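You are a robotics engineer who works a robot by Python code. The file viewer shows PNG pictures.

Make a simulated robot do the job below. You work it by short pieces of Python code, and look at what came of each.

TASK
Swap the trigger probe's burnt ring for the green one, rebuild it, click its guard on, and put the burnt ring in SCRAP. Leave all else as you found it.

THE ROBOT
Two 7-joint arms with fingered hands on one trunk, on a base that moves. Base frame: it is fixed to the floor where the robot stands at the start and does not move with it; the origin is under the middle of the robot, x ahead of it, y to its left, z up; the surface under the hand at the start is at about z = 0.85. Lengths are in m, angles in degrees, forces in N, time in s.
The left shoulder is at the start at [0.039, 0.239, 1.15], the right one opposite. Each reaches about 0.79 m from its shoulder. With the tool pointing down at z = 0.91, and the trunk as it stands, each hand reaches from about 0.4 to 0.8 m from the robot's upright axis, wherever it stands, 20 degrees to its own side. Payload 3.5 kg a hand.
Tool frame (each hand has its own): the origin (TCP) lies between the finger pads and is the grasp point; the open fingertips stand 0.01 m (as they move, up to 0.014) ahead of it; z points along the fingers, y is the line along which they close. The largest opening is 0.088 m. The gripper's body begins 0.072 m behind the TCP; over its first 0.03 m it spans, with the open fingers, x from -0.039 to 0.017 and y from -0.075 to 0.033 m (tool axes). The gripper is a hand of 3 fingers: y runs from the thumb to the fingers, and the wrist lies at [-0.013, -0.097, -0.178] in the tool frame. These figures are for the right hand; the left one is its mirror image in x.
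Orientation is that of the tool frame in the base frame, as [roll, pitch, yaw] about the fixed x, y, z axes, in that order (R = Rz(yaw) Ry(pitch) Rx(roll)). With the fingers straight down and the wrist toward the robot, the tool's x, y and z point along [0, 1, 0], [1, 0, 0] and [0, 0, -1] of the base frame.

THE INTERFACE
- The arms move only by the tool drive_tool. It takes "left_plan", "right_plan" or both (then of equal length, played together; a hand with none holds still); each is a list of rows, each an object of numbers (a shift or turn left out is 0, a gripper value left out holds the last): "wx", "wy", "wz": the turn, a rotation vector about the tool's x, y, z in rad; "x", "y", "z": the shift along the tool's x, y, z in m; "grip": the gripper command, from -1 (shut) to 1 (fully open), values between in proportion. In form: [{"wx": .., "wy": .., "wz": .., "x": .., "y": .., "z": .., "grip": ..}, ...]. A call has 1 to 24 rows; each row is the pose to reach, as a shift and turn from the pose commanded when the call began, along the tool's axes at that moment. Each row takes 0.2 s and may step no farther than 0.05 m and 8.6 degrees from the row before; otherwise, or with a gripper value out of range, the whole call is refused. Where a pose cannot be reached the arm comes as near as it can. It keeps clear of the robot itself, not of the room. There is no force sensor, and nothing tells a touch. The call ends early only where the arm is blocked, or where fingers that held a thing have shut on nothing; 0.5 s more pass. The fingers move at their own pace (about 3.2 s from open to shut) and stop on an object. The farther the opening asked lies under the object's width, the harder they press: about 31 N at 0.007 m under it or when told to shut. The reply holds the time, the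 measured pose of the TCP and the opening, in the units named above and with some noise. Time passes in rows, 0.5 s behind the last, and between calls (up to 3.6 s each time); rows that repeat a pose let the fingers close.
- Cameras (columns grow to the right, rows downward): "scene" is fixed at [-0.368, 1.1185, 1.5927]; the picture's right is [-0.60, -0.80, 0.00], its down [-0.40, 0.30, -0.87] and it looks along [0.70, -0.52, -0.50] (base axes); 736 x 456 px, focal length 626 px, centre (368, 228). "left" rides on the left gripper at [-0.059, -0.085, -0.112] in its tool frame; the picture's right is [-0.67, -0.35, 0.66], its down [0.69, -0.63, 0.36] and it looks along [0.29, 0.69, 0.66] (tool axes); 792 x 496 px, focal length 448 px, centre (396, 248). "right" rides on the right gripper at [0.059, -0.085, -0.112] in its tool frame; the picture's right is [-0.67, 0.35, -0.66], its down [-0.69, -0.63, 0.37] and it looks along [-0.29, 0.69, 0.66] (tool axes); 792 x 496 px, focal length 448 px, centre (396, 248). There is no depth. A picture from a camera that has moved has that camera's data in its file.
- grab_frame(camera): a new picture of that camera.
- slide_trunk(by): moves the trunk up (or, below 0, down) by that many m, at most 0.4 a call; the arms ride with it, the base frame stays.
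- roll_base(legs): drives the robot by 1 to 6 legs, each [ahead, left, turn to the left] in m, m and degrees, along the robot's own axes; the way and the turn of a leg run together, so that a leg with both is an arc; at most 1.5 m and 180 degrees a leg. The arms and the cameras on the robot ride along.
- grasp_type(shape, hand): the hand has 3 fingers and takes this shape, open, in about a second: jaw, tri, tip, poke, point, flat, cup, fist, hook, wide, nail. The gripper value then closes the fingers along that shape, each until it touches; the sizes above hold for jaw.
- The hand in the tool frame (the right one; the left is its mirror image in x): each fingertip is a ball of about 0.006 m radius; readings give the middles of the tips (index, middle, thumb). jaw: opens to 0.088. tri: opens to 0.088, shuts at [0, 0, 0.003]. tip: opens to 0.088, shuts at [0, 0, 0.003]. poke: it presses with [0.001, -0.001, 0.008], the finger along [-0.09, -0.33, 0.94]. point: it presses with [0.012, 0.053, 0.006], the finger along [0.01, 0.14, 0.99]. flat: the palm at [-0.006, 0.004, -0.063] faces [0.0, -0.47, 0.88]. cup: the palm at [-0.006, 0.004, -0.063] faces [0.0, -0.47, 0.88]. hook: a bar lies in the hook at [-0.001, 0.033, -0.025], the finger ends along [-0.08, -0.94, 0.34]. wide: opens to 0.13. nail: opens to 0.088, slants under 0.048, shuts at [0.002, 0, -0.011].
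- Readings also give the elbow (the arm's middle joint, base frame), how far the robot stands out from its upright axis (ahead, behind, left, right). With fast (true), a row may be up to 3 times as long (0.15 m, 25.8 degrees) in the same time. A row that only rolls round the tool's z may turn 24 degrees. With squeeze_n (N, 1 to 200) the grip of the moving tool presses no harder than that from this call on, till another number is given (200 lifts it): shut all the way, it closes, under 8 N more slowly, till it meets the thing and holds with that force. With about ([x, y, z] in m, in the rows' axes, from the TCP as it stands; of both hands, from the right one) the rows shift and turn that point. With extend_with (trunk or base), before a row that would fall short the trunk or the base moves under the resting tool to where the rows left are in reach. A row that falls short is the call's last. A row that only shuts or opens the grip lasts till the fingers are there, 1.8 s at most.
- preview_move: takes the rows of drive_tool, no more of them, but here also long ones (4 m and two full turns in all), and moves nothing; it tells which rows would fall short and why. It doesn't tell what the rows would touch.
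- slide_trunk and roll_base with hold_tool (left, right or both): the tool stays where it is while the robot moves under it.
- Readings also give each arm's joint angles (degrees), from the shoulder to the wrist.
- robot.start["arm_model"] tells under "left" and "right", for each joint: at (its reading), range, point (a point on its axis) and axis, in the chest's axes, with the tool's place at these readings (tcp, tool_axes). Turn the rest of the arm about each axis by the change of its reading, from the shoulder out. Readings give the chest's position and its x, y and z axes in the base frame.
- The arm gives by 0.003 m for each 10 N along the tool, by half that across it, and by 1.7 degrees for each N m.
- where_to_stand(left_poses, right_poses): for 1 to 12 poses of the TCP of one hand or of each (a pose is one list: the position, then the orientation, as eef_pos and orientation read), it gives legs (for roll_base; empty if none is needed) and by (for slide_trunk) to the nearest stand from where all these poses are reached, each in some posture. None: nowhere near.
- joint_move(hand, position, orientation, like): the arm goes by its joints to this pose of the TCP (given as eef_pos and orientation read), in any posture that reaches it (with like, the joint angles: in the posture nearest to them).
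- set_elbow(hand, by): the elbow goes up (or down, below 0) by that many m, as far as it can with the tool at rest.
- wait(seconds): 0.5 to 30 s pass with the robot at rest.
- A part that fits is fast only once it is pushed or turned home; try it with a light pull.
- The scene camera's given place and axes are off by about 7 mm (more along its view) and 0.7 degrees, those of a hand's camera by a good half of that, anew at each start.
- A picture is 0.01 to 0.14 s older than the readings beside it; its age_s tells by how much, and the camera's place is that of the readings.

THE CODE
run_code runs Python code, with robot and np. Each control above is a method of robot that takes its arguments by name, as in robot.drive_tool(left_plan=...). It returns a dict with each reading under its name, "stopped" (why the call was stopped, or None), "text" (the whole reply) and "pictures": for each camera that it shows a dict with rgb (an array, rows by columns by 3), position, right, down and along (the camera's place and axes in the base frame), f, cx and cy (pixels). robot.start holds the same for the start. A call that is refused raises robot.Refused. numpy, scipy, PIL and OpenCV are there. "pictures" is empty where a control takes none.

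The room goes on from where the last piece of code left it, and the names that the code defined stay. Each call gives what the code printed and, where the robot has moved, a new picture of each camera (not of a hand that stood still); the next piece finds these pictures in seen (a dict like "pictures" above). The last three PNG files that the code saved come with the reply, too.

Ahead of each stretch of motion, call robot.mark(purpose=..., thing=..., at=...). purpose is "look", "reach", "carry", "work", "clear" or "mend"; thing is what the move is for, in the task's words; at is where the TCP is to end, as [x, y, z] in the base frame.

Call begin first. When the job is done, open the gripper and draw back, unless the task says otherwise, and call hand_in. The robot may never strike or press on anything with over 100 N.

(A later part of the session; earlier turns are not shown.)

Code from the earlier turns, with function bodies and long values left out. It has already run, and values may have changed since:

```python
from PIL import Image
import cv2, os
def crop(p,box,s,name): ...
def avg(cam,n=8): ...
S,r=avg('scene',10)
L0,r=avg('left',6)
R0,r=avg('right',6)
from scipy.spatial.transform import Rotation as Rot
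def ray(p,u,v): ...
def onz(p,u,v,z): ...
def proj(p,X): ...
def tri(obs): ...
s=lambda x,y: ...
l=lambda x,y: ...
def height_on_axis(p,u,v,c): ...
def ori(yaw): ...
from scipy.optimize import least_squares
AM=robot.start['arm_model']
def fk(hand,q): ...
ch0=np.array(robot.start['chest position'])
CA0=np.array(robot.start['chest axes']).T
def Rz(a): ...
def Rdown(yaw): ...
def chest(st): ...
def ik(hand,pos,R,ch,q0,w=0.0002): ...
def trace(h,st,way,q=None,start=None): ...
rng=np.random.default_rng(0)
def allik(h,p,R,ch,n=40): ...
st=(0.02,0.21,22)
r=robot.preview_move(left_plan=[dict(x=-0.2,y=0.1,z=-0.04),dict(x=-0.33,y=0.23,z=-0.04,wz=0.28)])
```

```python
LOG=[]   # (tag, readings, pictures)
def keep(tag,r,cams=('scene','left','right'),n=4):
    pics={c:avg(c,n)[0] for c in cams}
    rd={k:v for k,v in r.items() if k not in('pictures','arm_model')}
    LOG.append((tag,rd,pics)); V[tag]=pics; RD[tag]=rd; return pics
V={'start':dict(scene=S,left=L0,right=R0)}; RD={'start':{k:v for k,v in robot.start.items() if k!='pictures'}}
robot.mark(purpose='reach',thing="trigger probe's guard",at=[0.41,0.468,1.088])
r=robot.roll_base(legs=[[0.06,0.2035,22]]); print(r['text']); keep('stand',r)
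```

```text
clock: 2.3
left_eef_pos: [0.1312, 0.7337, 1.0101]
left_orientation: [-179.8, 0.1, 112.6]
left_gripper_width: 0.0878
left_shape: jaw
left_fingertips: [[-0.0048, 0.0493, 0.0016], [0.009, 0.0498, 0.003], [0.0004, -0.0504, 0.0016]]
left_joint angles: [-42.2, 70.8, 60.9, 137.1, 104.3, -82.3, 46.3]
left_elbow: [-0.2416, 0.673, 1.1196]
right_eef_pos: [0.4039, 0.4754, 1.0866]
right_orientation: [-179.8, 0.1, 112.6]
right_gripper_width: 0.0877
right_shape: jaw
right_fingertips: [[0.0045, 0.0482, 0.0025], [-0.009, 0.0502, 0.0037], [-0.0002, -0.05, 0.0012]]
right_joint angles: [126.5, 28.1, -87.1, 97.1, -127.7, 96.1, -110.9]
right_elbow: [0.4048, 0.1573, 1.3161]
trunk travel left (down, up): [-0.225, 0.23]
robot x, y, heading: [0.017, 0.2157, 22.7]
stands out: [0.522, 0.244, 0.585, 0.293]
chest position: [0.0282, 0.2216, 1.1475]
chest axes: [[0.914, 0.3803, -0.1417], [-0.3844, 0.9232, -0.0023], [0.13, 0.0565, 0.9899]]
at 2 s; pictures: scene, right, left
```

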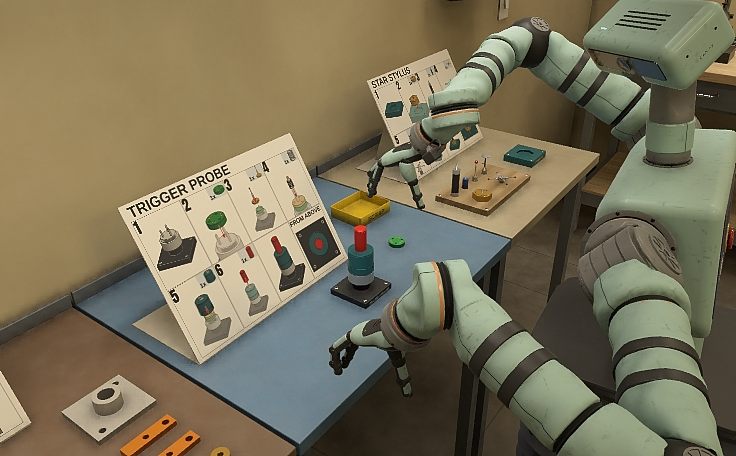

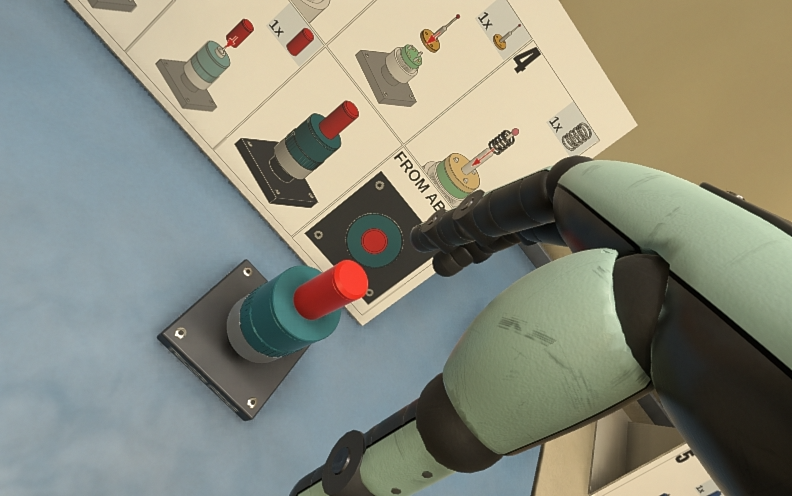

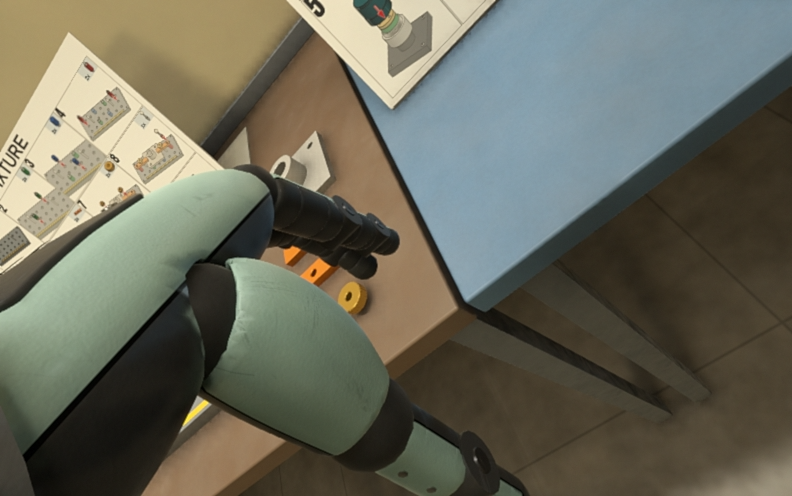

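```python
R1=V['stand']['right']; print({k:v for k,v in R1.items() if k!='rgb'})
crop(R1,(150,245,390,430),6,'a.png')
crop(R1,(140,0,380,215),6,'b.png')
crop(R1,(350,0,600,215),6,'c.png')
```

```text
{'position': array([0.3032, 0.4985, 1.1988]), 'right': array([ 0.5812, -0.4829,  0.6549]), 'down': array([-0.319 , -0.8757, -0.3627]), 'along': array([ 0.7486,  0.0019, -0.663 ]), 'f': 448.5, 'cx': 396.0, 'cy': 248.0, 'age_s': 0.078, 'std': np.float32(2.753637)}
at 2 s; pictures: a.png, b.png, c.png
```

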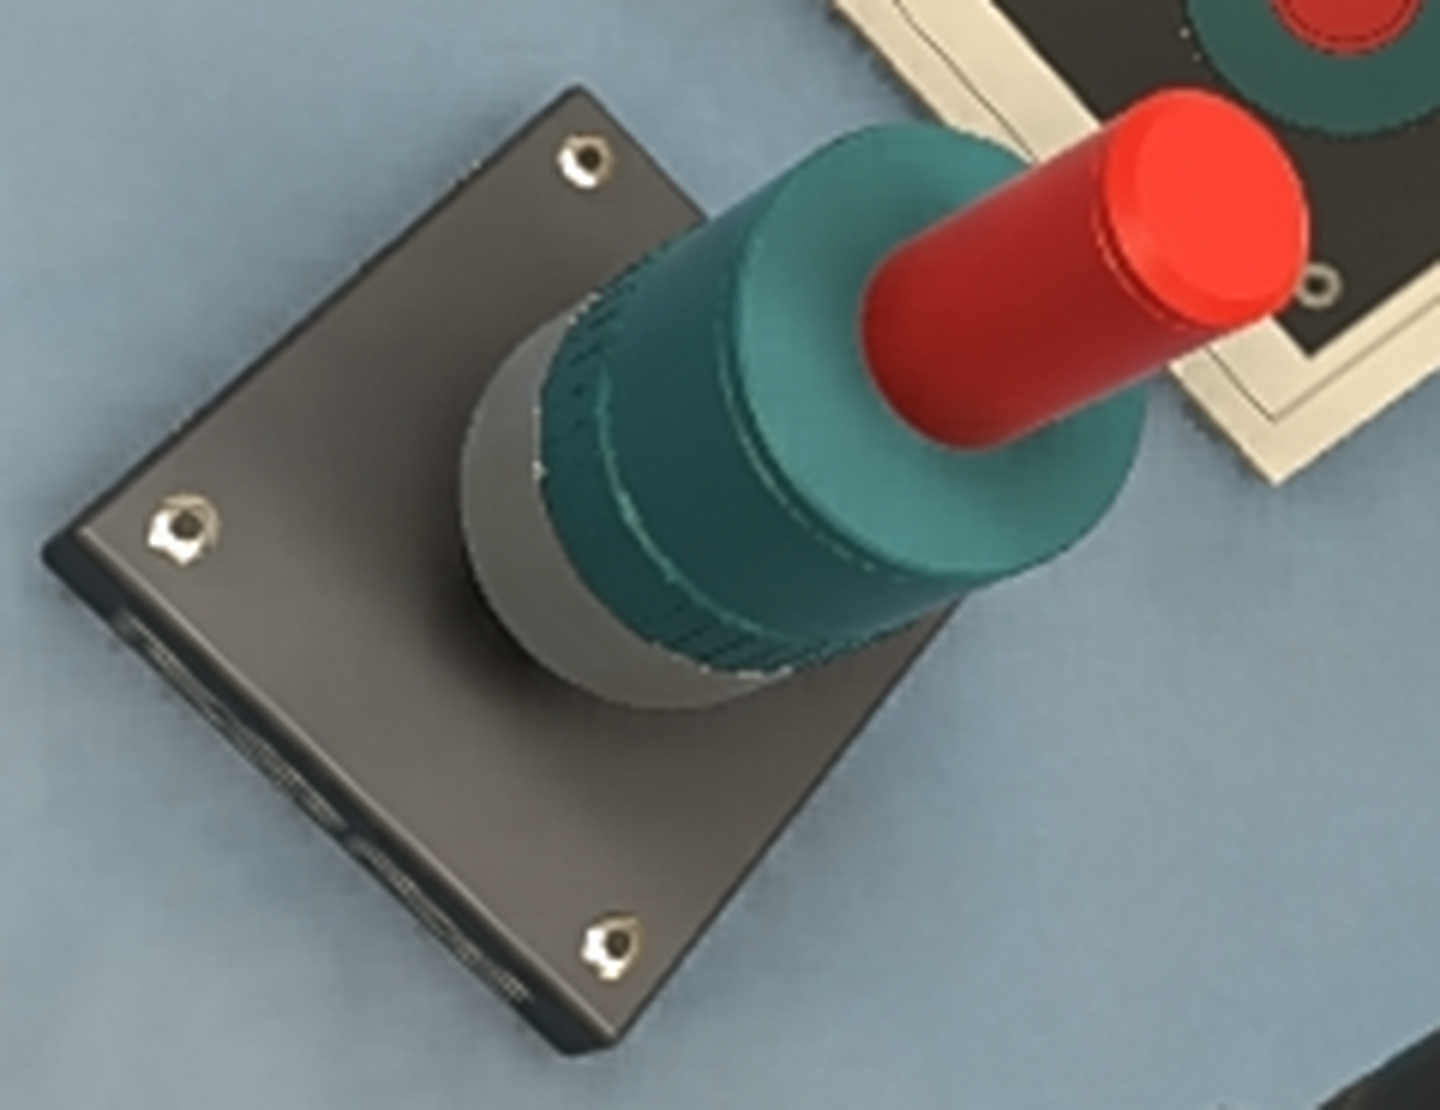

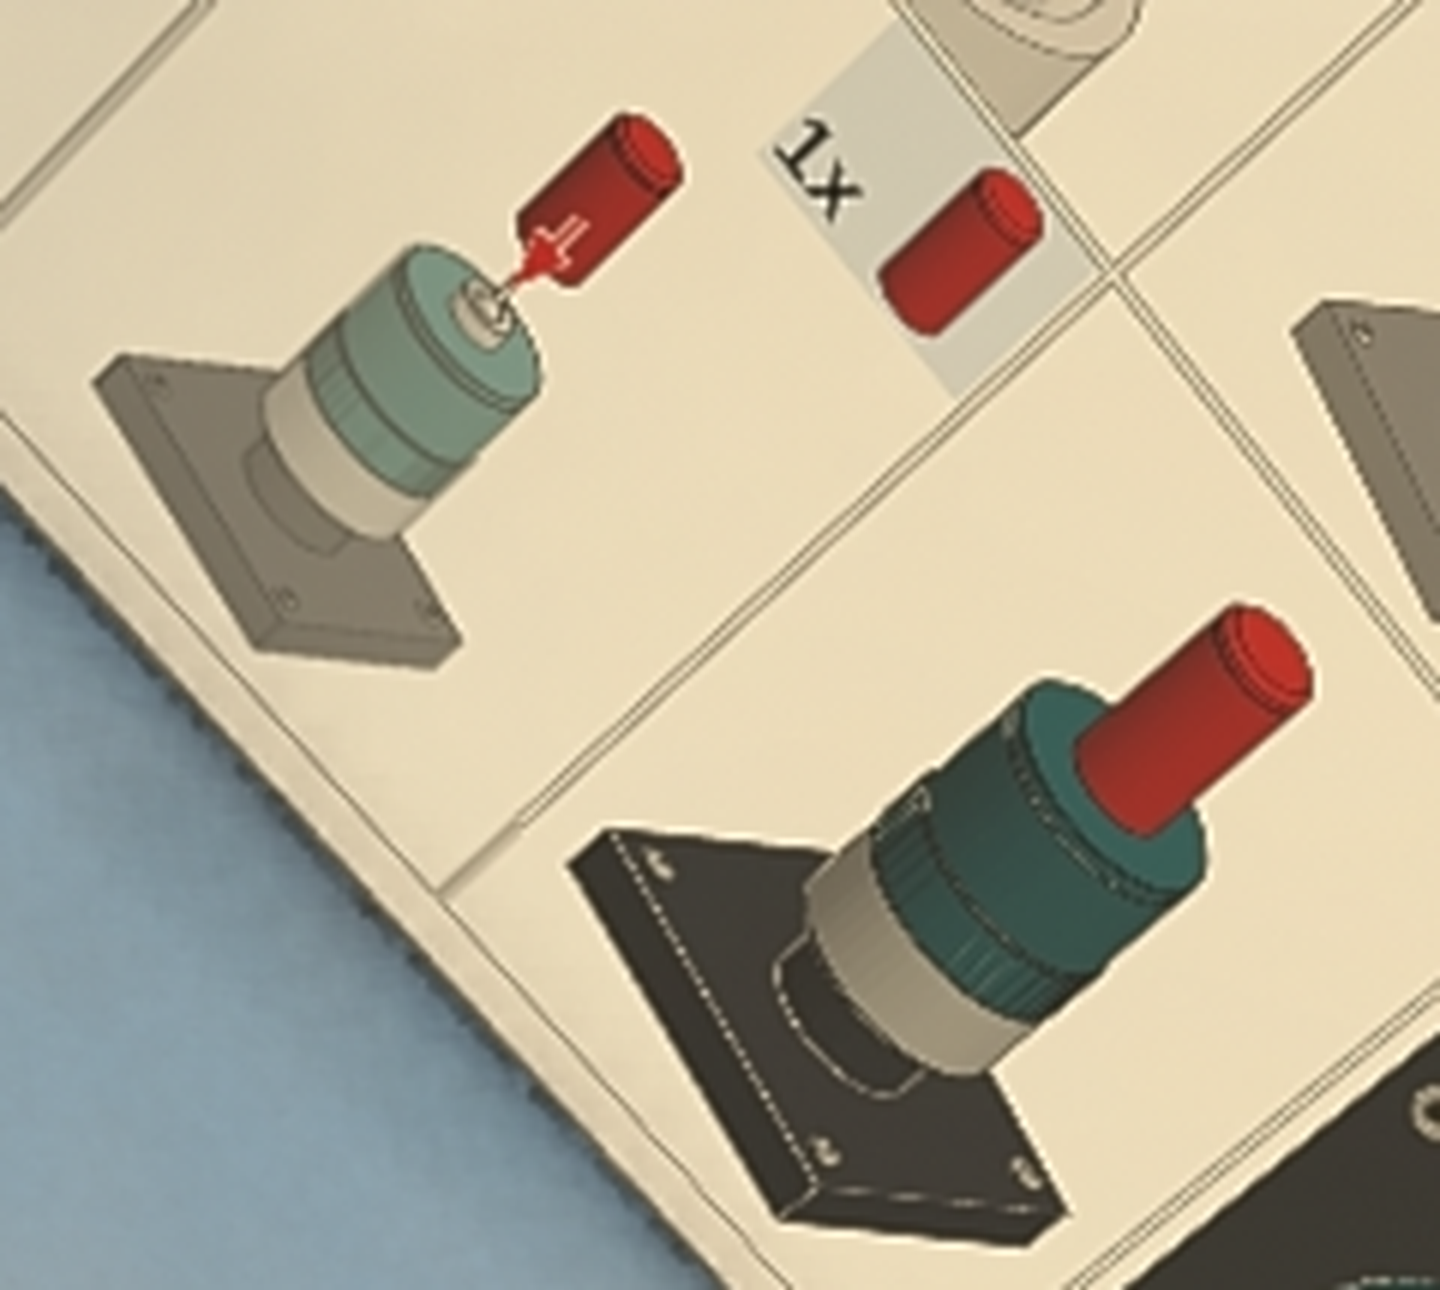

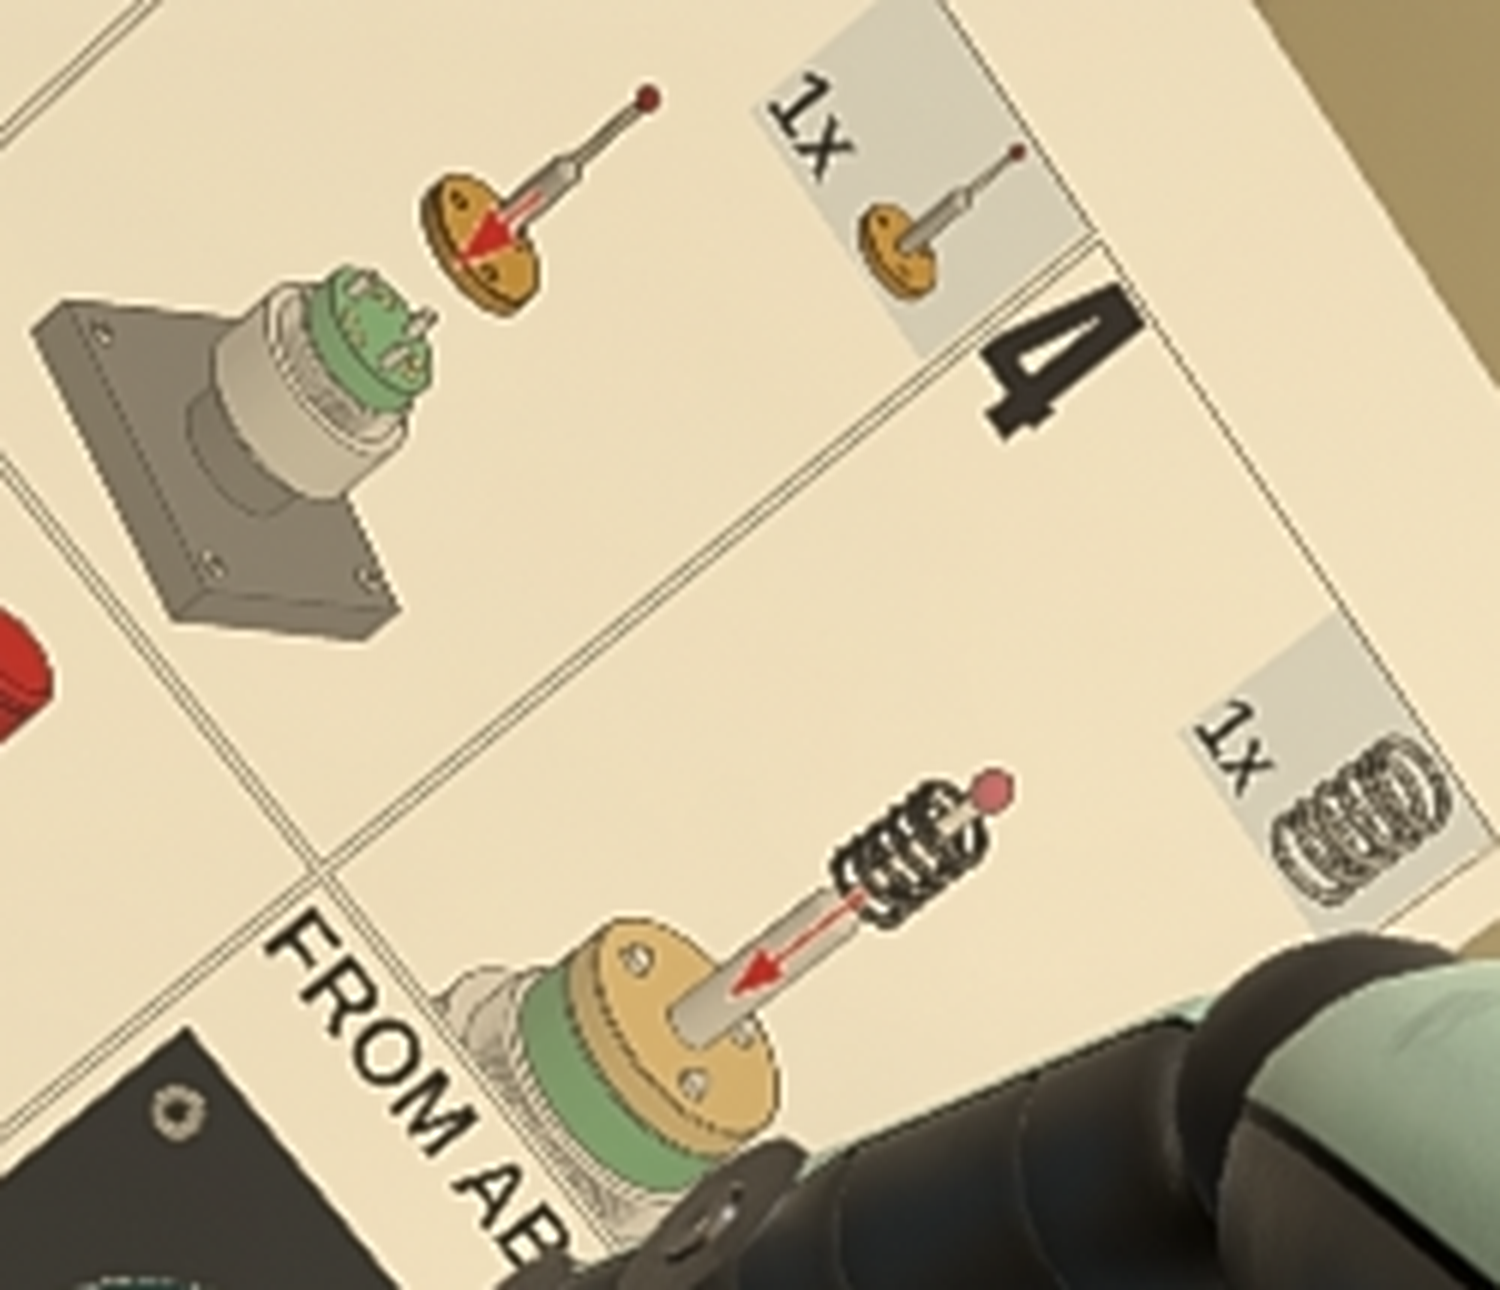

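```python
def camR(p):
    M=np.stack([p['right'],p['down'],p['along']],1); u,_,vt=np.linalg.svd(M); return u@vt
CAL={c:np.zeros(6) for c in('scene','left','right')}
PN={}
def cam(tag,c,cal=None,pn=None):
    p=V[tag][c]; cal=CAL[c] if cal is None else cal
    pn=PN.get((tag,c),np.zeros(6)) if pn is None else pn
    R=camR(p); pos=p['position']+R@cal[:3]+pn[:3]; R=Rot.from_rotvec(pn[3:]).as_matrix()@R@Rot.from_rotvec(cal[3:]).as_matrix()
    return dict(p,position=pos,right=R[:,0],down=R[:,1],along=R[:,2])
OBS=[]
def ob(name,tag,c,u,v,sig=0.5): OBS.append((name,tag,c,u,v,sig))
for n,a in dict(sNL=(453,853),sNR=(659,677),sFL=(163,727),ring=(767,255),cardBR=(282,432),gtop=(404,137)).items(): ob(n,'start','scene',320+a[0]/10,215+a[1]/10,0.6)
ob('cardBL','start','scene',200,364.5,1);ob('cardTR','start','scene',290,132.5,1)
for n,a in dict(sNL=(446,1226),sNR=(643,921),sFR=(451,793),ring=(831,189),cardBR=(446,596),h1=(792,177),h2=(875,149),h3=(815,232),cs1=(47,444),cs2=(302,609)).items(): ob(n,'start','left',280+a[0]/4,20+a[1]/4)
ob('h1','start','right',154/5,296/5);ob('h2','start','right',142/5,419/5)
for n,a in dict(sNL=(186,526),sNR=(617,943),sFL=(589,158),cardBR=(1277,486),gtop=(1218,196),cs2=(1317,285)).items(): ob(n,'stand','right',150+a[0]/6,245+a[1]/6)
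ob('cardTR','stand','right',637,124.5,1); ob('cardBL','stand','left',392,108.5,1)
ob('ball4','stand','right',350+992/6,790/6);ob('ball4','start','left',472/3,274/3)
ob('ball3','stand','right',350+648/6,98/6);ob('ball3','start','left',264/3,530/3)
LM={}
def ba(verbose=True,ps=0.0004,rs=0.0012):
    names=sorted({o[0] for o in OBS if sum(q[0]==o[0] for q in OBS)>1}); obs=[o for o in OBS if o[0] in names]
    views=sorted({(o[1],o[2]) for o in obs}); hv=[v for v in views if v[1]!='scene']
    for n in names:
        if n not in LM: LM[n]=tri([(cam(o[1],o[2]),o[3],o[4]) for o in obs if o[0]==n])[0]
    cs=['scene','left','right']
    x0=np.r_[np.concatenate([CAL[c] for c in cs]),np.concatenate([PN.get(v,np.zeros(6)) for v in hv]),np.concatenate([LM[n] for n in names])]
    def f(x):
        cal=dict(zip(cs,x[:18].reshape(3,6))); pn=dict(zip(hv,x[18:18+6*len(hv)].reshape(-1,6))); lm=dict(zip(names,x[18+6*len(hv):].reshape(-1,3)))
        cm={v:cam(v[0],v[1],cal[v[1]],pn.get(v,np.zeros(6))) for v in views}
        res=[(proj(cm[(o[1],o[2])],lm[o[0]])-o[3:5])/o[5] for o in obs]
        res+=[cal['scene']/np.r_[.005,.005,.008,[.008]*3]]+[cal[c]/np.r_[[.0028]*3,[.005]*3] for c in cs[1:]]+[pn[v]/np.r_[[ps]*3,[rs]*3] for v in hv]
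        return np.concatenate(res)
    r=least_squares(f,x0,x_scale=0.001,loss='soft_l1',f_scale=2); x=r.x; sd=np.sqrt(np.diag(np.linalg.inv(r.jac.T@r.jac)))
    for i,c in enumerate(cs):
        CAL[c]=x[6*i:6*i+6]
        if verbose: print(c,CAL[c],'+-',sd[6*i:6*i+6])
    for i,v in enumerate(hv): PN[v]=x[18+6*i:24+6*i]
    k=18+6*len(hv)
    for i,n in enumerate(names):
        LM[n]=x[k+3*i:k+3*i+3]
        if verbose: print(n,LM[n],sd[k+3*i:k+3*i+3])
    e=r.fun[:2*len(obs)].reshape(-1,2); print('rms',np.sqrt((e**2).mean()),[(o[:3],np.round(a,1)) for o,a in zip(obs,e) if np.abs(a).max()>2])
ba()
```

```text
scene [-0.0002 -0.0057  0.0061  0.0029  0.0076  0.0055] +- [0.0045 0.0049 0.0069 0.0039 0.004  0.0051]
left [-0.0019 -0.0016 -0.0005  0.0022 -0.0023 -0.0001] +- [0.0024 0.0024 0.0022 0.0044 0.0045 0.0031]
right [-0.0038  0.0006  0.0011  0.0027 -0.0012 -0.0042] +- [0.0026 0.0022 0.0022 0.0043 0.0042 0.0034]
ball3 [0.6463 0.6364 1.0613] [0.0063 0.0036 0.0031]
ball4 [0.6679 0.5389 1.0489] [0.0059 0.0028 0.0029]
cardBL [0.464  0.8499 0.8612] [0.0057 0.0032 0.0046]
cardBR [0.5823 0.4518 0.8613] [0.0044 0.0026 0.0036]
cardTR [0.7238 0.4959 1.118 ] [0.0064 0.0029 0.003 ]
cs2 [0.5887 0.4773 0.8856] [0.0046 0.0026 0.0036]
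gtop [0.4757 0.4981 1.0012] [0.0036 0.0023 0.0032]
h1 [0.5826 0.3279 0.8673] [0.0034 0.0027 0.0027]
h2 [0.5668 0.3135 0.8673] [0.0033 0.0026 0.0027]
ring [0.571  0.3249 0.8656] [0.0057 0.003  0.0042]
sFL [0.4974 0.5424 0.8701] [0.0036 0.0025 0.0035]
sNL [0.4292 0.5214 0.8701] [0.0031 0.0023 0.0032]
sNR [0.4497 0.4531 0.8708] [0.0033 0.0024 0.0033]
rms 0.30072134093566644 []
at 2 s; pictures: none, as the robot has not moved
```

```python
from PIL import ImageDraw
def toolT(rd,h): return np.array(rd[h+'_eef_pos']),Rot.from_euler('xyz',rd[h+'_orientation'],degrees=True).as_matrix()
for tag in('start','stand'):
  for h in('left','right'):
    p,R=toolT(RD[tag],h); c=V[tag][h]; print(tag,h,R.T@(c['position']-p),(R.T@camR(c)).T.ravel())
def overlay(c,box,sc,name,curves=(),pts=(),px=()):
    im=Image.fromarray(c['rgb']).crop(box); im=im.resize((int(im.width*sc),int(im.height*sc)),Image.BICUBIC); d=ImageDraw.Draw(im)
    for cv in curves:
        uv=(proj(c,cv)-box[:2])*sc
        for u,v in uv: d.ellipse([u-1,v-1,u+1,v+1],fill=(255,0,255))
    for X in pts:
        u,v=(proj(c,X)-box[:2])*sc; d.line([u-7,v,u+7,v],fill=(255,255,0)); d.line([u,v-7,u,v+7],fill=(255,255,0))
    for uv in px:
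        u,v=(np.array(uv)-box[:2])*sc; d.ellipse([u-1.5,v-1.5,u+1.5,v+1.5],fill=(0,255,0))
    if name: im.save(name)
    return im
def sph(c,X,r,n=40):
    d=X-c['position']; d/=np.linalg.norm(d); a=np.cross(d,[0,0,1.]);a/=np.linalg.norm(a);b=np.cross(d,a);t=np.linspace(0,2*np.pi,n,endpoint=False)
    return X+r*(np.outer(np.cos(t),a)+np.outer(np.sin(t),b))
def circ(x,y,z,r,n=72,a0=0,a1=360):
    t=np.radians(np.linspace(a0,a1,n)); return np.stack([x+r*np.cos(t),y+r*np.sin(t),np.full(n,z)],1)
def bright(c,g=0.6): return dict(c,rgb=(255*(c['rgb']/255.)**g).astype(np.uint8))
for tag,h,box,nm in [('start','right',(395,190,515,290),'a.png'),('stand','left',(300,190,420,290),'b.png')]:
    p,R=toolT(RD[tag],h); c=cam(tag,h); T=[p+R@np.array(t) for t in RD[tag][h+'_fingertips']]
    overlay(bright(c),box,10,nm,[sph(c,t,0.006) for t in T],T)
```

```text
start left [-0.0586 -0.0846 -0.1117] [-0.6677 -0.3527  0.6556  0.6882 -0.6282  0.3629  0.2838  0.6935  0.6622]
start right [ 0.0598 -0.0854 -0.1115] [-0.6694  0.3498 -0.6554 -0.6864 -0.6288  0.3654 -0.2843  0.6945  0.661 ]
stand left [-0.0585 -0.0854 -0.1112] [-0.6694 -0.3464  0.6572  0.686  -0.6278  0.3678  0.2852  0.697   0.6579]
stand right [ 0.0598 -0.0845 -0.112 ] [-0.6704  0.3487 -0.655  -0.6852 -0.6297  0.366  -0.2848  0.6942  0.6611]
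at 2 s; pictures: a.png, b.png
```

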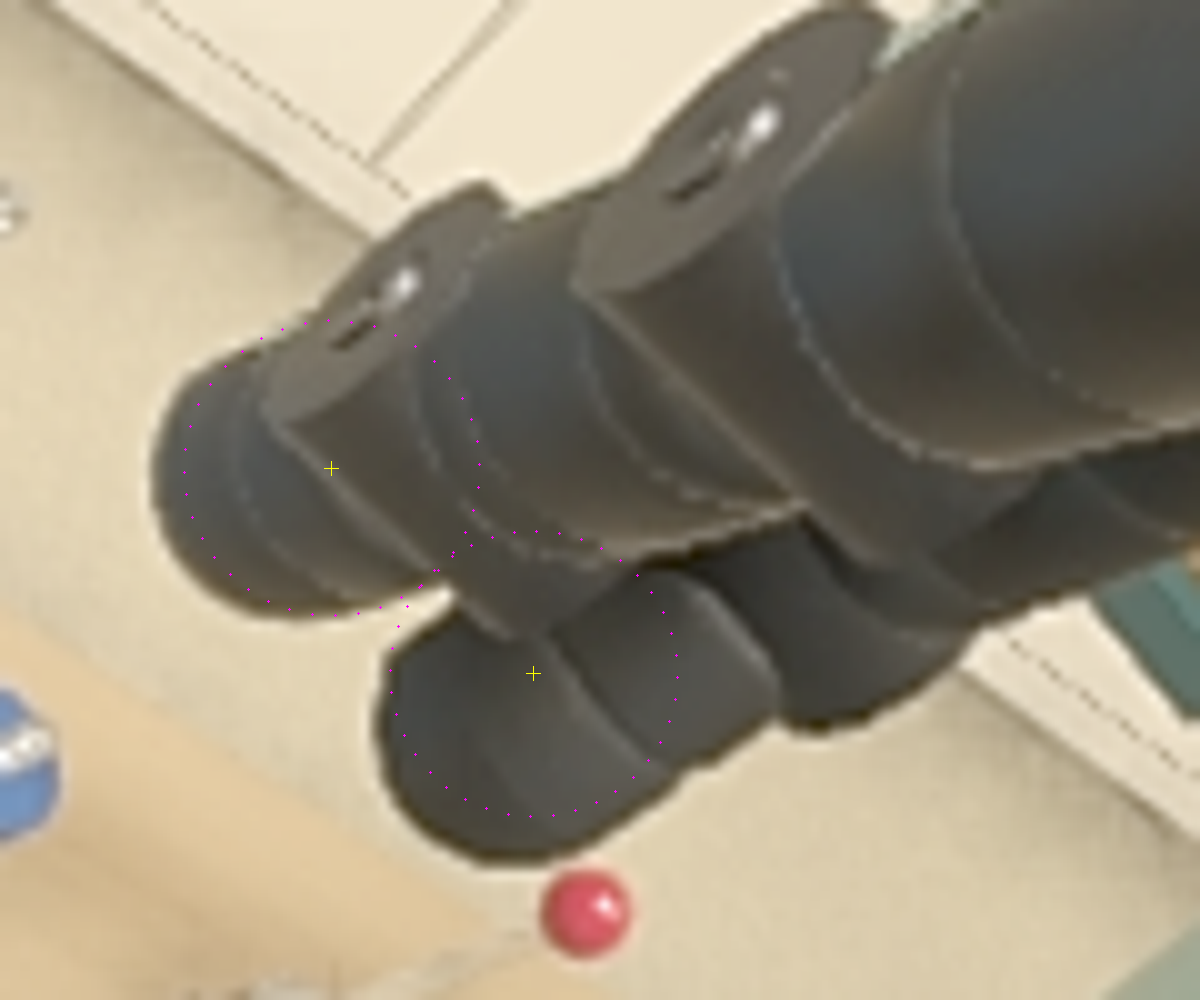

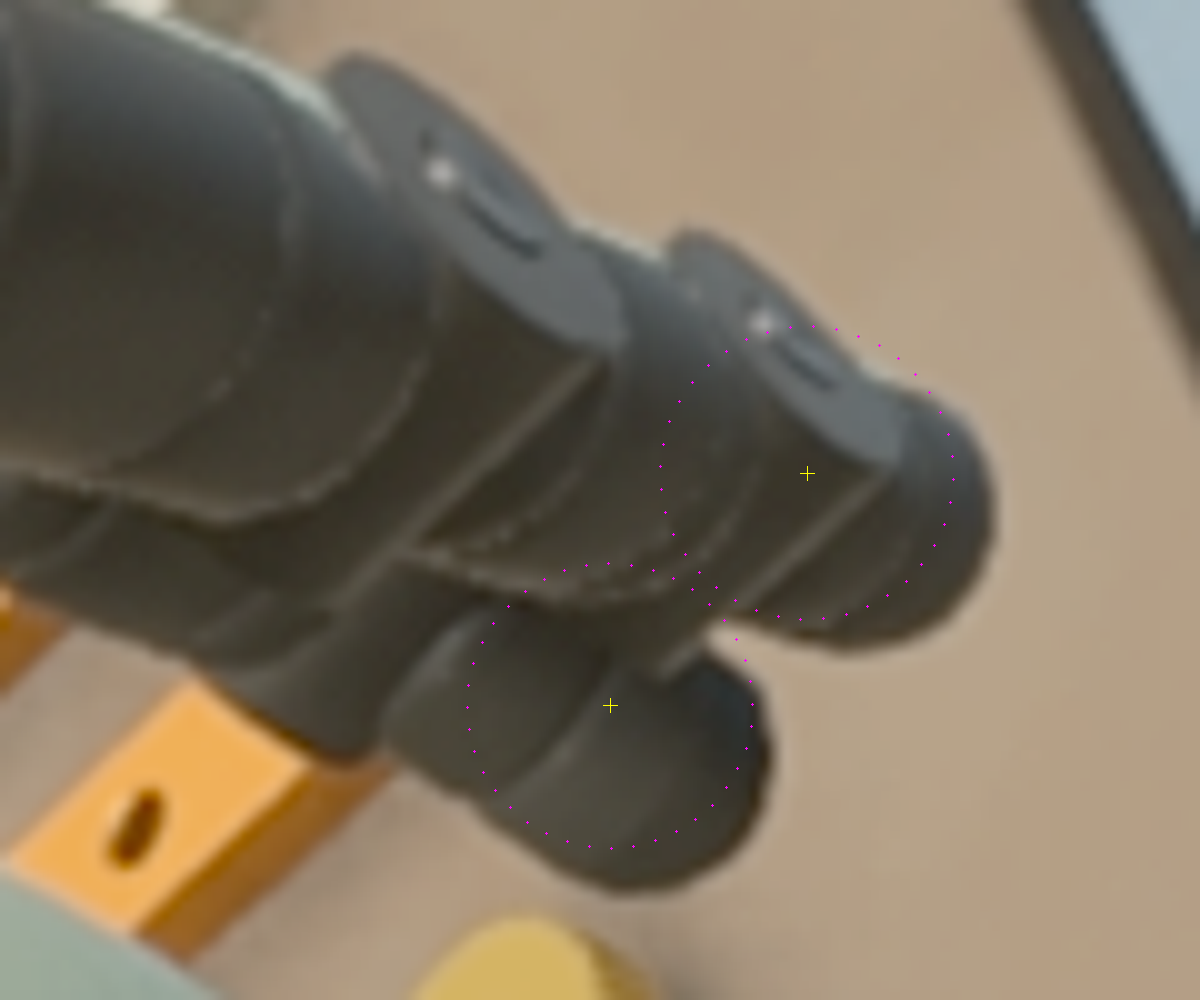

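```python
MR=np.array([[-0.6694,0.3505,-0.6550],[-0.6864,-0.6291,0.3648],[-0.2841,0.6938,0.6617]]).T
u,_,vt=np.linalg.svd(MR); MR=u@vt
ML=np.diag([-1,1,1])@MR@np.diag([-1,1,1])
MNT={'right':(np.array([0.0593,-0.085,-0.1116]),MR),'left':(np.array([-0.0593,-0.085,-0.1116]),ML)}
def tool_from_pic(p,h):
    R=camR(p)@MNT[h][1].T; return p['position']-R@MNT[h][0],R
def tp(tag,h): return tool_from_pic(V[tag][h],h)
def now(h): return tool_from_pic(robot.grab_frame(camera=h)['pictures'][h],h)
def eul(R):
    e=Rot.from_matrix(R@Rdown(0).T).as_euler('xyz',degrees=True); return np.round(e,2)
def toolcam(h,cal=None,rgb=None):
    cal=CAL[h] if cal is None else cal; R=MNT[h][1]; pos=MNT[h][0]+R@cal[:3]; R=R@Rot.from_rotvec(cal[3:]).as_matrix()
    return dict(position=pos,right=R[:,0],down=R[:,1],along=R[:,2],f=448.5,cx=396.,cy=248.,rgb=rgb)
TOBS=[('right',RD['start']['right_fingertips'][0],424.2,237.8),('right',RD['start']['right_fingertips'][1],446.8,262.3),
      ('left',RD['start']['left_fingertips'][0],385.6,241.6),('left',RD['start']['left_fingertips'][1],363.2,265.3)]
def extra(lm):
    e=[(lm['sNL'][2]-lm['sNR'][2])/.0002,(lm['sNL'][2]-lm['sFL'][2])/.0002,(lm['cardBL'][2]-lm['cardBR'][2])/.0005,(lm['h1'][2]-lm['h2'][2])/.0002,(lm['h1'][2]-lm['ring'][2])/.0002]
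    e+=list(((lm['sNR']+lm['sFL'])/2-lm['gtop'])[:2]/.0005)
    return np.array(e)
def ba(verbose=True,ps=0.0002,rs=0.0005):
    names=sorted({o[0] for o in OBS if sum(q[0]==o[0] for q in OBS)>1}); obs=[o for o in OBS if o[0] in names]
    views=sorted({(o[1],o[2]) for o in obs}); hv=[v for v in views if v[1]!='scene']
    for n in names:
        if n not in LM: LM[n]=tri([(cam(o[1],o[2]),o[3],o[4]) for o in obs if o[0]==n])[0]
    cs=['scene','left','right']
    x0=np.r_[np.concatenate([CAL[c] for c in cs]),np.concatenate([PN.get(v,np.zeros(6)) for v in hv]),np.concatenate([LM[n] for n in names])]
    def f(x):
        cal=dict(zip(cs,x[:18].reshape(3,6))); pn=dict(zip(hv,x[18:18+6*len(hv)].reshape(-1,6))); lm=dict(zip(names,x[18+6*len(hv):].reshape(-1,3)))
        cm={v:cam(v[0],v[1],cal[v[1]],pn.get(v,np.zeros(6))) for v in views}
        res=[(proj(cm[(o[1],o[2])],lm[o[0]])-o[3:5])/o[5] for o in obs]
        tc={h:toolcam(h,cal[h]) for h in cs[1:]}
        res+=[(proj(tc[h],np.array(X))-[u,v])/0.8 for h,X,u,v in TOBS]+[extra(lm)]
        res+=[cal['scene']/np.r_[.005,.005,.008,[.008]*3]]+[cal[c]/np.r_[[.0028]*3,[.005]*3] for c in cs[1:]]+[pn[v]/np.r_[[ps]*3,[rs]*3] for v in hv]
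        return np.concatenate(res)
    r=least_squares(f,x0,x_scale=0.001,loss='soft_l1',f_scale=2); x=r.x; sd=np.sqrt(np.diag(np.linalg.inv(r.jac.T@r.jac)))
    for i,c in enumerate(cs):
        CAL[c]=x[6*i:6*i+6]
        if verbose: print(c,CAL[c],'+-',sd[6*i:6*i+6])
    for i,v in enumerate(hv): PN[v]=x[18+6*i:24+6*i]
    k=18+6*len(hv)
    for i,n in enumerate(names):
        LM[n]=x[k+3*i:k+3*i+3]
        if verbose: print(n,LM[n],sd[k+3*i:k+3*i+3])
    e=r.fun[:2*len(obs)].reshape(-1,2); print('rms',np.sqrt((e**2).mean()),[(o[:3],np.round(a,1)) for o,a in zip(obs,e) if np.abs(a).max()>2],'tips',r.fun[2*len(obs):2*len(obs)+2*len(TOBS)])
ba()
CMD={h:tp('stand',h) for h in('left','right')}
for h in CMD: print(h,CMD[h][0],eul(CMD[h][1]))
from scipy.spatial.transform import Slerp
def G(w): return float(np.clip(2*w/0.088-1,-1,1))
def poses(h,way,step=0.03,astep=7.0,smooth=True):
    # way: list of (pos, yaw or R or None, grip or None[, step])
    p0,R0=CMD[h]; out=[]
    for w in way:
        p=np.array(w[0],float); R=R0 if w[1] is None else (Rdown(w[1]) if np.isscalar(w[1]) else w[1]); g=w[2] if len(w)>2 else None; st=w[3] if len(w)>3 else step
        ang=np.degrees(np.linalg.norm(Rot.from_matrix(R0.T@R).as_rotvec()))
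        n=max(1,int(np.ceil(max(np.linalg.norm(p-p0)/st,ang/astep)-1e-6))); sl=Slerp([0,1],Rot.from_matrix([R0,R]))
        for k in range(1,n+1): out.append((p0+(p-p0)*k/n,sl(k/n).as_matrix(),g))
        p0,R0=p,R
    return out
def rows(h,ps):
    p0,R0=CMD[h]; out=[]
    for p,R,g in ps:
        d=R0.T@(p-p0); w=Rot.from_matrix(R0.T@R).as_rotvec()
        r=dict(zip(('x','y','z','wx','wy','wz'),[round(float(a),6) for a in (*d,*w)]))
        if g is not None: r['grip']=float(g)
        out.append(r)
    return out
def go(tag=None,left=None,right=None,preview=False,step=0.03,astep=7.0,**kw):
    ps={h:poses(h,w,step,astep) for h,w in(('left',left),('right',right)) if w}
    n=max(len(p) for p in ps.values())
    for h in ps: ps[h]+= [ps[h][-1]]*(n-len(ps[h]))
    args={h+'_plan':rows(h,ps[h]) for h in ps}
    if preview:
        r=robot.preview_move(**args); print(n,'rows',r['text']); return
    r=robot.drive_tool(**args,**kw)
    for h in ps: CMD[h]=ps[h][-1][:2]
    tag=tag or 't%d'%len(LOG); keep(tag,r)
    print('==',tag,n,'rows; clock',r['clock'],'stopped',r['stopped'],'trunk',r['trunk travel left (down, up)'])
    if r['stopped']: print(r['text'])
    for h in ps: report(tag,h)
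    return r
def report(tag,h):
    r=RD[tag]; p,R=tp(tag,h); print(' ',h,'at',p,eul(R),'err mm',np.round((p-CMD[h][0])*1000,2),'w',r[h+'_gripper_width'],'tips',r[h+'_fingertips'],'q',r[h+'_joint angles'])
AX=LM['gtop'][:2].copy()
go(right=[((*AX,1.035),40,G(0.056)),((*AX,0.975),40)],preview=True)
```

```text
scene [-0.0002 -0.0069  0.0054  0.003   0.0061  0.0074] +- [0.0042 0.005  0.0054 0.0039 0.0033 0.0046]
left [-0.0044 -0.0028  0.001   0.0025 -0.0013  0.001 ] +- [0.0008 0.0007 0.0019 0.0034 0.0036 0.0022]
right [-0.0032 -0.0003  0.0032  0.0051  0.0004 -0.0023] +- [0.0008 0.0008 0.0018 0.0038 0.0036 0.0024]
ball3 [0.6486 0.6368 1.062 ] [0.0047 0.0025 0.002 ]
ball4 [0.6698 0.5394 1.0496] [0.0041 0.0013 0.0018]
cardBL [0.4664 0.8514 0.862 ] [0.0031 0.0018 0.0021]
cardBR [0.5847 0.4528 0.8619] [0.0024 0.001  0.002 ]
cardTR [0.7267 0.4963 1.1184] [0.0057 0.0014 0.0021]
cs2 [0.5913 0.4782 0.8861] [0.0027 0.001  0.0022]
gtop [0.4763 0.4989 1.0033] [0.0017 0.0006 0.0015]
h1 [0.5868 0.3286 0.8665] [0.0022 0.001  0.0017]
h2 [0.5708 0.3141 0.8665] [0.0021 0.001  0.0017]
ring [0.573  0.3259 0.8665] [0.0022 0.001  0.0017]
sFL [0.4998 0.5434 0.871 ] [0.0018 0.0008 0.0015]
sNL [0.4317 0.5224 0.871 ] [0.0016 0.0007 0.0015]
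sNR [0.4525 0.4543 0.8711] [0.0016 0.0007 0.0015]
rms 0.32846721666372575 [] tips [ 1.2524  2.4494 -1.3009 -2.2786 -1.7233  0.2103  1.3629 -0.2636]
left [0.1309 0.7346 1.0102] [-0.07 -0.1  22.65]
right [0.4042 0.4761 1.0871] [-0.06  0.13 22.51]
6 rows every row is in reach
right fingertips at the last pose, as now bent (base frame): [[0.509, 0.534, 0.975], [0.519, 0.524, 0.974], [0.437, 0.466, 0.976]]
at 2 s; pictures: scene
```

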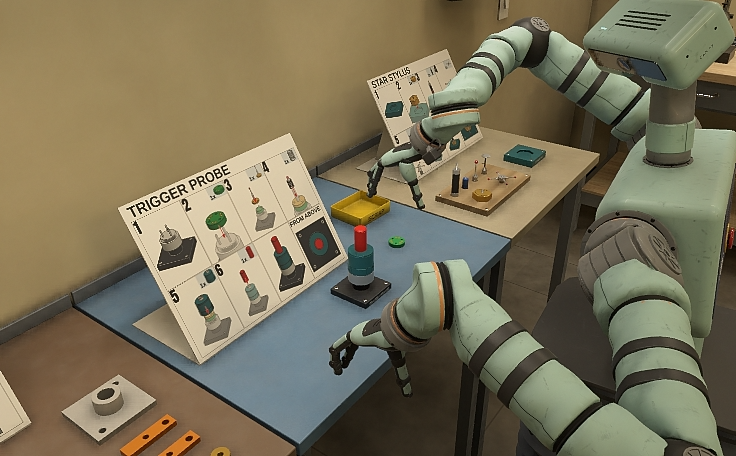

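```python
def at(h,xy,z,yaw,off=None):
    off=np.array([-0.002 if h=='right' else 0.002,0,0]) if off is None else np.array(off)
    R=Rdown(yaw) if np.isscalar(yaw) else yaw
    return np.array([xy[0],xy[1],z])-R@off
def mark(p,t,a): robot.mark(purpose=p,thing=t,at=[round(float(x),4) for x in a])
mark('reach','guard',at('right',AX,0.982,40))
r=go('preguard',right=[(at('right',AX,1.028,40),40,G(0.056))])
```

```text
== preguard 4 rows; clock 4.2 stopped None trunk [-0.225, 0.23]
  right at [0.4744 0.4973 1.0299] [ 0.17 -0.01 40.24] err mm [-0.57 -3.09  1.95] w 0.0556 tips [[0.0053, 0.0346, 0.0037], [-0.009, 0.0336, 0.0031], [-0.0001, -0.0352, 0.0021]] q [114.0, 29.7, -88.3, 89.0, -128.4, 75.6, -127.1]
at 4 s; pictures: scene, right
```

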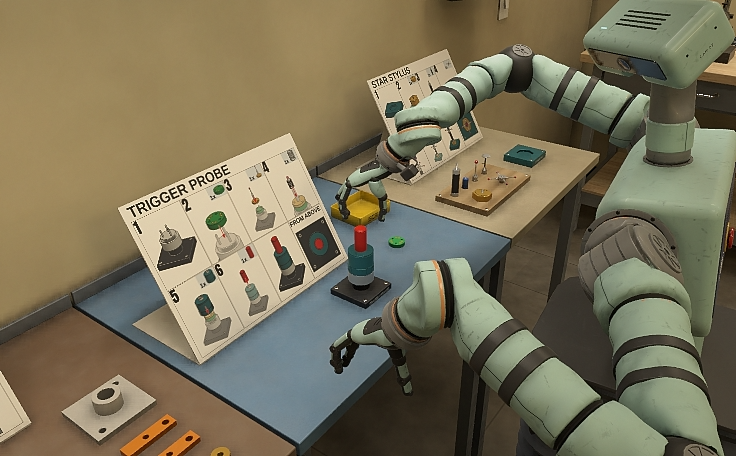

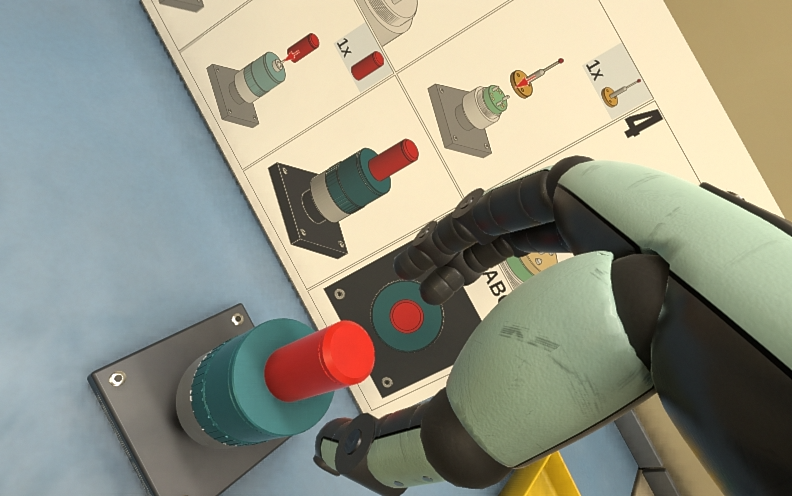

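```python
from scipy.ndimage import map_coordinates, gaussian_filter
def gray(p): return cv2.cvtColor(p['rgb'],cv2.COLOR_RGB2GRAY).astype(np.float32)
def patch(c,X,e1,e2,half,res):
    g=np.arange(-half,half+1)*res; A,B=np.meshgrid(g,g); W=X+A[...,None]*e1+B[...,None]*e2
    uv=proj(c,W)-0.5; H_,W_=c['rgb'].shape[:2]
    if ((W-c['position'])@c['along']).min()<0.02 or uv[...,0].min()<0 or uv[...,1].min()<0 or uv[...,0].max()>W_-1 or uv[...,1].max()>H_-1: return None
    return cv2.remap(gray(c),uv[...,0].astype(np.float32),uv[...,1].astype(np.float32),cv2.INTER_CUBIC)
def cardplane():
    e1=LM['cardBR']-LM['cardBL']; e1/=np.linalg.norm(e1); e2=LM['cardTR']-LM['cardBR']; e2-=e1*(e2@e1); e2/=np.linalg.norm(e2); return LM['cs2'],e1,e2
def hit(c,u,v,P0,n):
    o,d=ray(c,u,v); return o+d*((P0-o)@n)/(d@n)
REF={}
def match(name,tag,cn,thr=0.88):
    rt,rc,u,v,kind,half=REF[name]; c0=cam(rt,rc); c1=cam(tag,cn)
    if kind=='card': P0,e1,e2=cardplane(); P0=LM.get(name,P0)
    else: P0,e1,e2=LM[name],np.array([1.,0,0]),np.array([0,1.,0])
    X=hit(c0,u,v,P0,np.cross(e1,e2)); res=0.0003; hh=int(half/res); sr=16
    a=patch(c0,X,e1,e2,hh,res); b=patch(c1,X,e1,e2,hh+sr,res)
    if a is None or b is None: return None
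    sg=4 if cn=='scene' else 1.5
    m=cv2.matchTemplate(gaussian_filter(b,1.5),gaussian_filter(a,sg),cv2.TM_CCOEFF_NORMED); j,i=np.unravel_index(m.argmax(),m.shape)
    if m.max()<thr or not(0<i<2*sr and 0<j<2*sr): return None
    di=0.5*(m[j,i-1]-m[j,i+1])/(m[j,i-1]-2*m[j,i]+m[j,i+1]); dj=0.5*(m[j-1,i]-m[j+1,i])/(m[j-1,i]-2*m[j,i]+m[j+1,i])
    return proj(c1,X+(i+di-sr)*res*e1+(j+dj-sr)*res*e2),m.max()
def seed_card(tag,cn,mask_poly,n=40):
    c=cam(tag,cn); m=np.zeros(c['rgb'].shape[:2],np.uint8); cv2.fillPoly(m,[np.int32(mask_poly)],255)
    for k,p in enumerate(cv2.goodFeaturesToTrack(gaussian_filter(gray(c),1),n,0.05,18,mask=m,blockSize=7)[:,0]):
        nm='c_%s_%s_%d'%(tag,cn,k); REF[nm]=(tag,cn,p[0]+.5,p[1]+.5,'card',0.009); ob(nm,tag,cn,p[0]+.5,p[1]+.5,0.3)
def auto(tag,cn):
    k=0
    for nm in REF:
        if any(o[:3]==(nm,tag,cn) for o in OBS): continue
        m=match(nm,tag,cn)
        if m: ob(nm,tag,cn,*m[0],0.3 if REF[nm][4]=='card' else 0.6); k+=1
    print(tag,cn,'matched',k)
seed_card('preguard','right',[(160,5),(700,5),(720,130),(560,140),(400,215),(380,280),(430,330),(420,400),(380,400),(380,320),(310,300)],30)
for t,c in [('stand','right'),('start','left'),('start','scene'),('stand','left')]: auto(t,c)
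c=cam('preguard','right')
overlay(c,(80,280,400,496),5,'a.png',[],[LM[n] for n in('sNL','sFL','gtop','cs2')])
```

```text
stand right matched 24
start left matched 8
start scene matched 28
stand left matched 0
at 4 s; pictures: a.png
```

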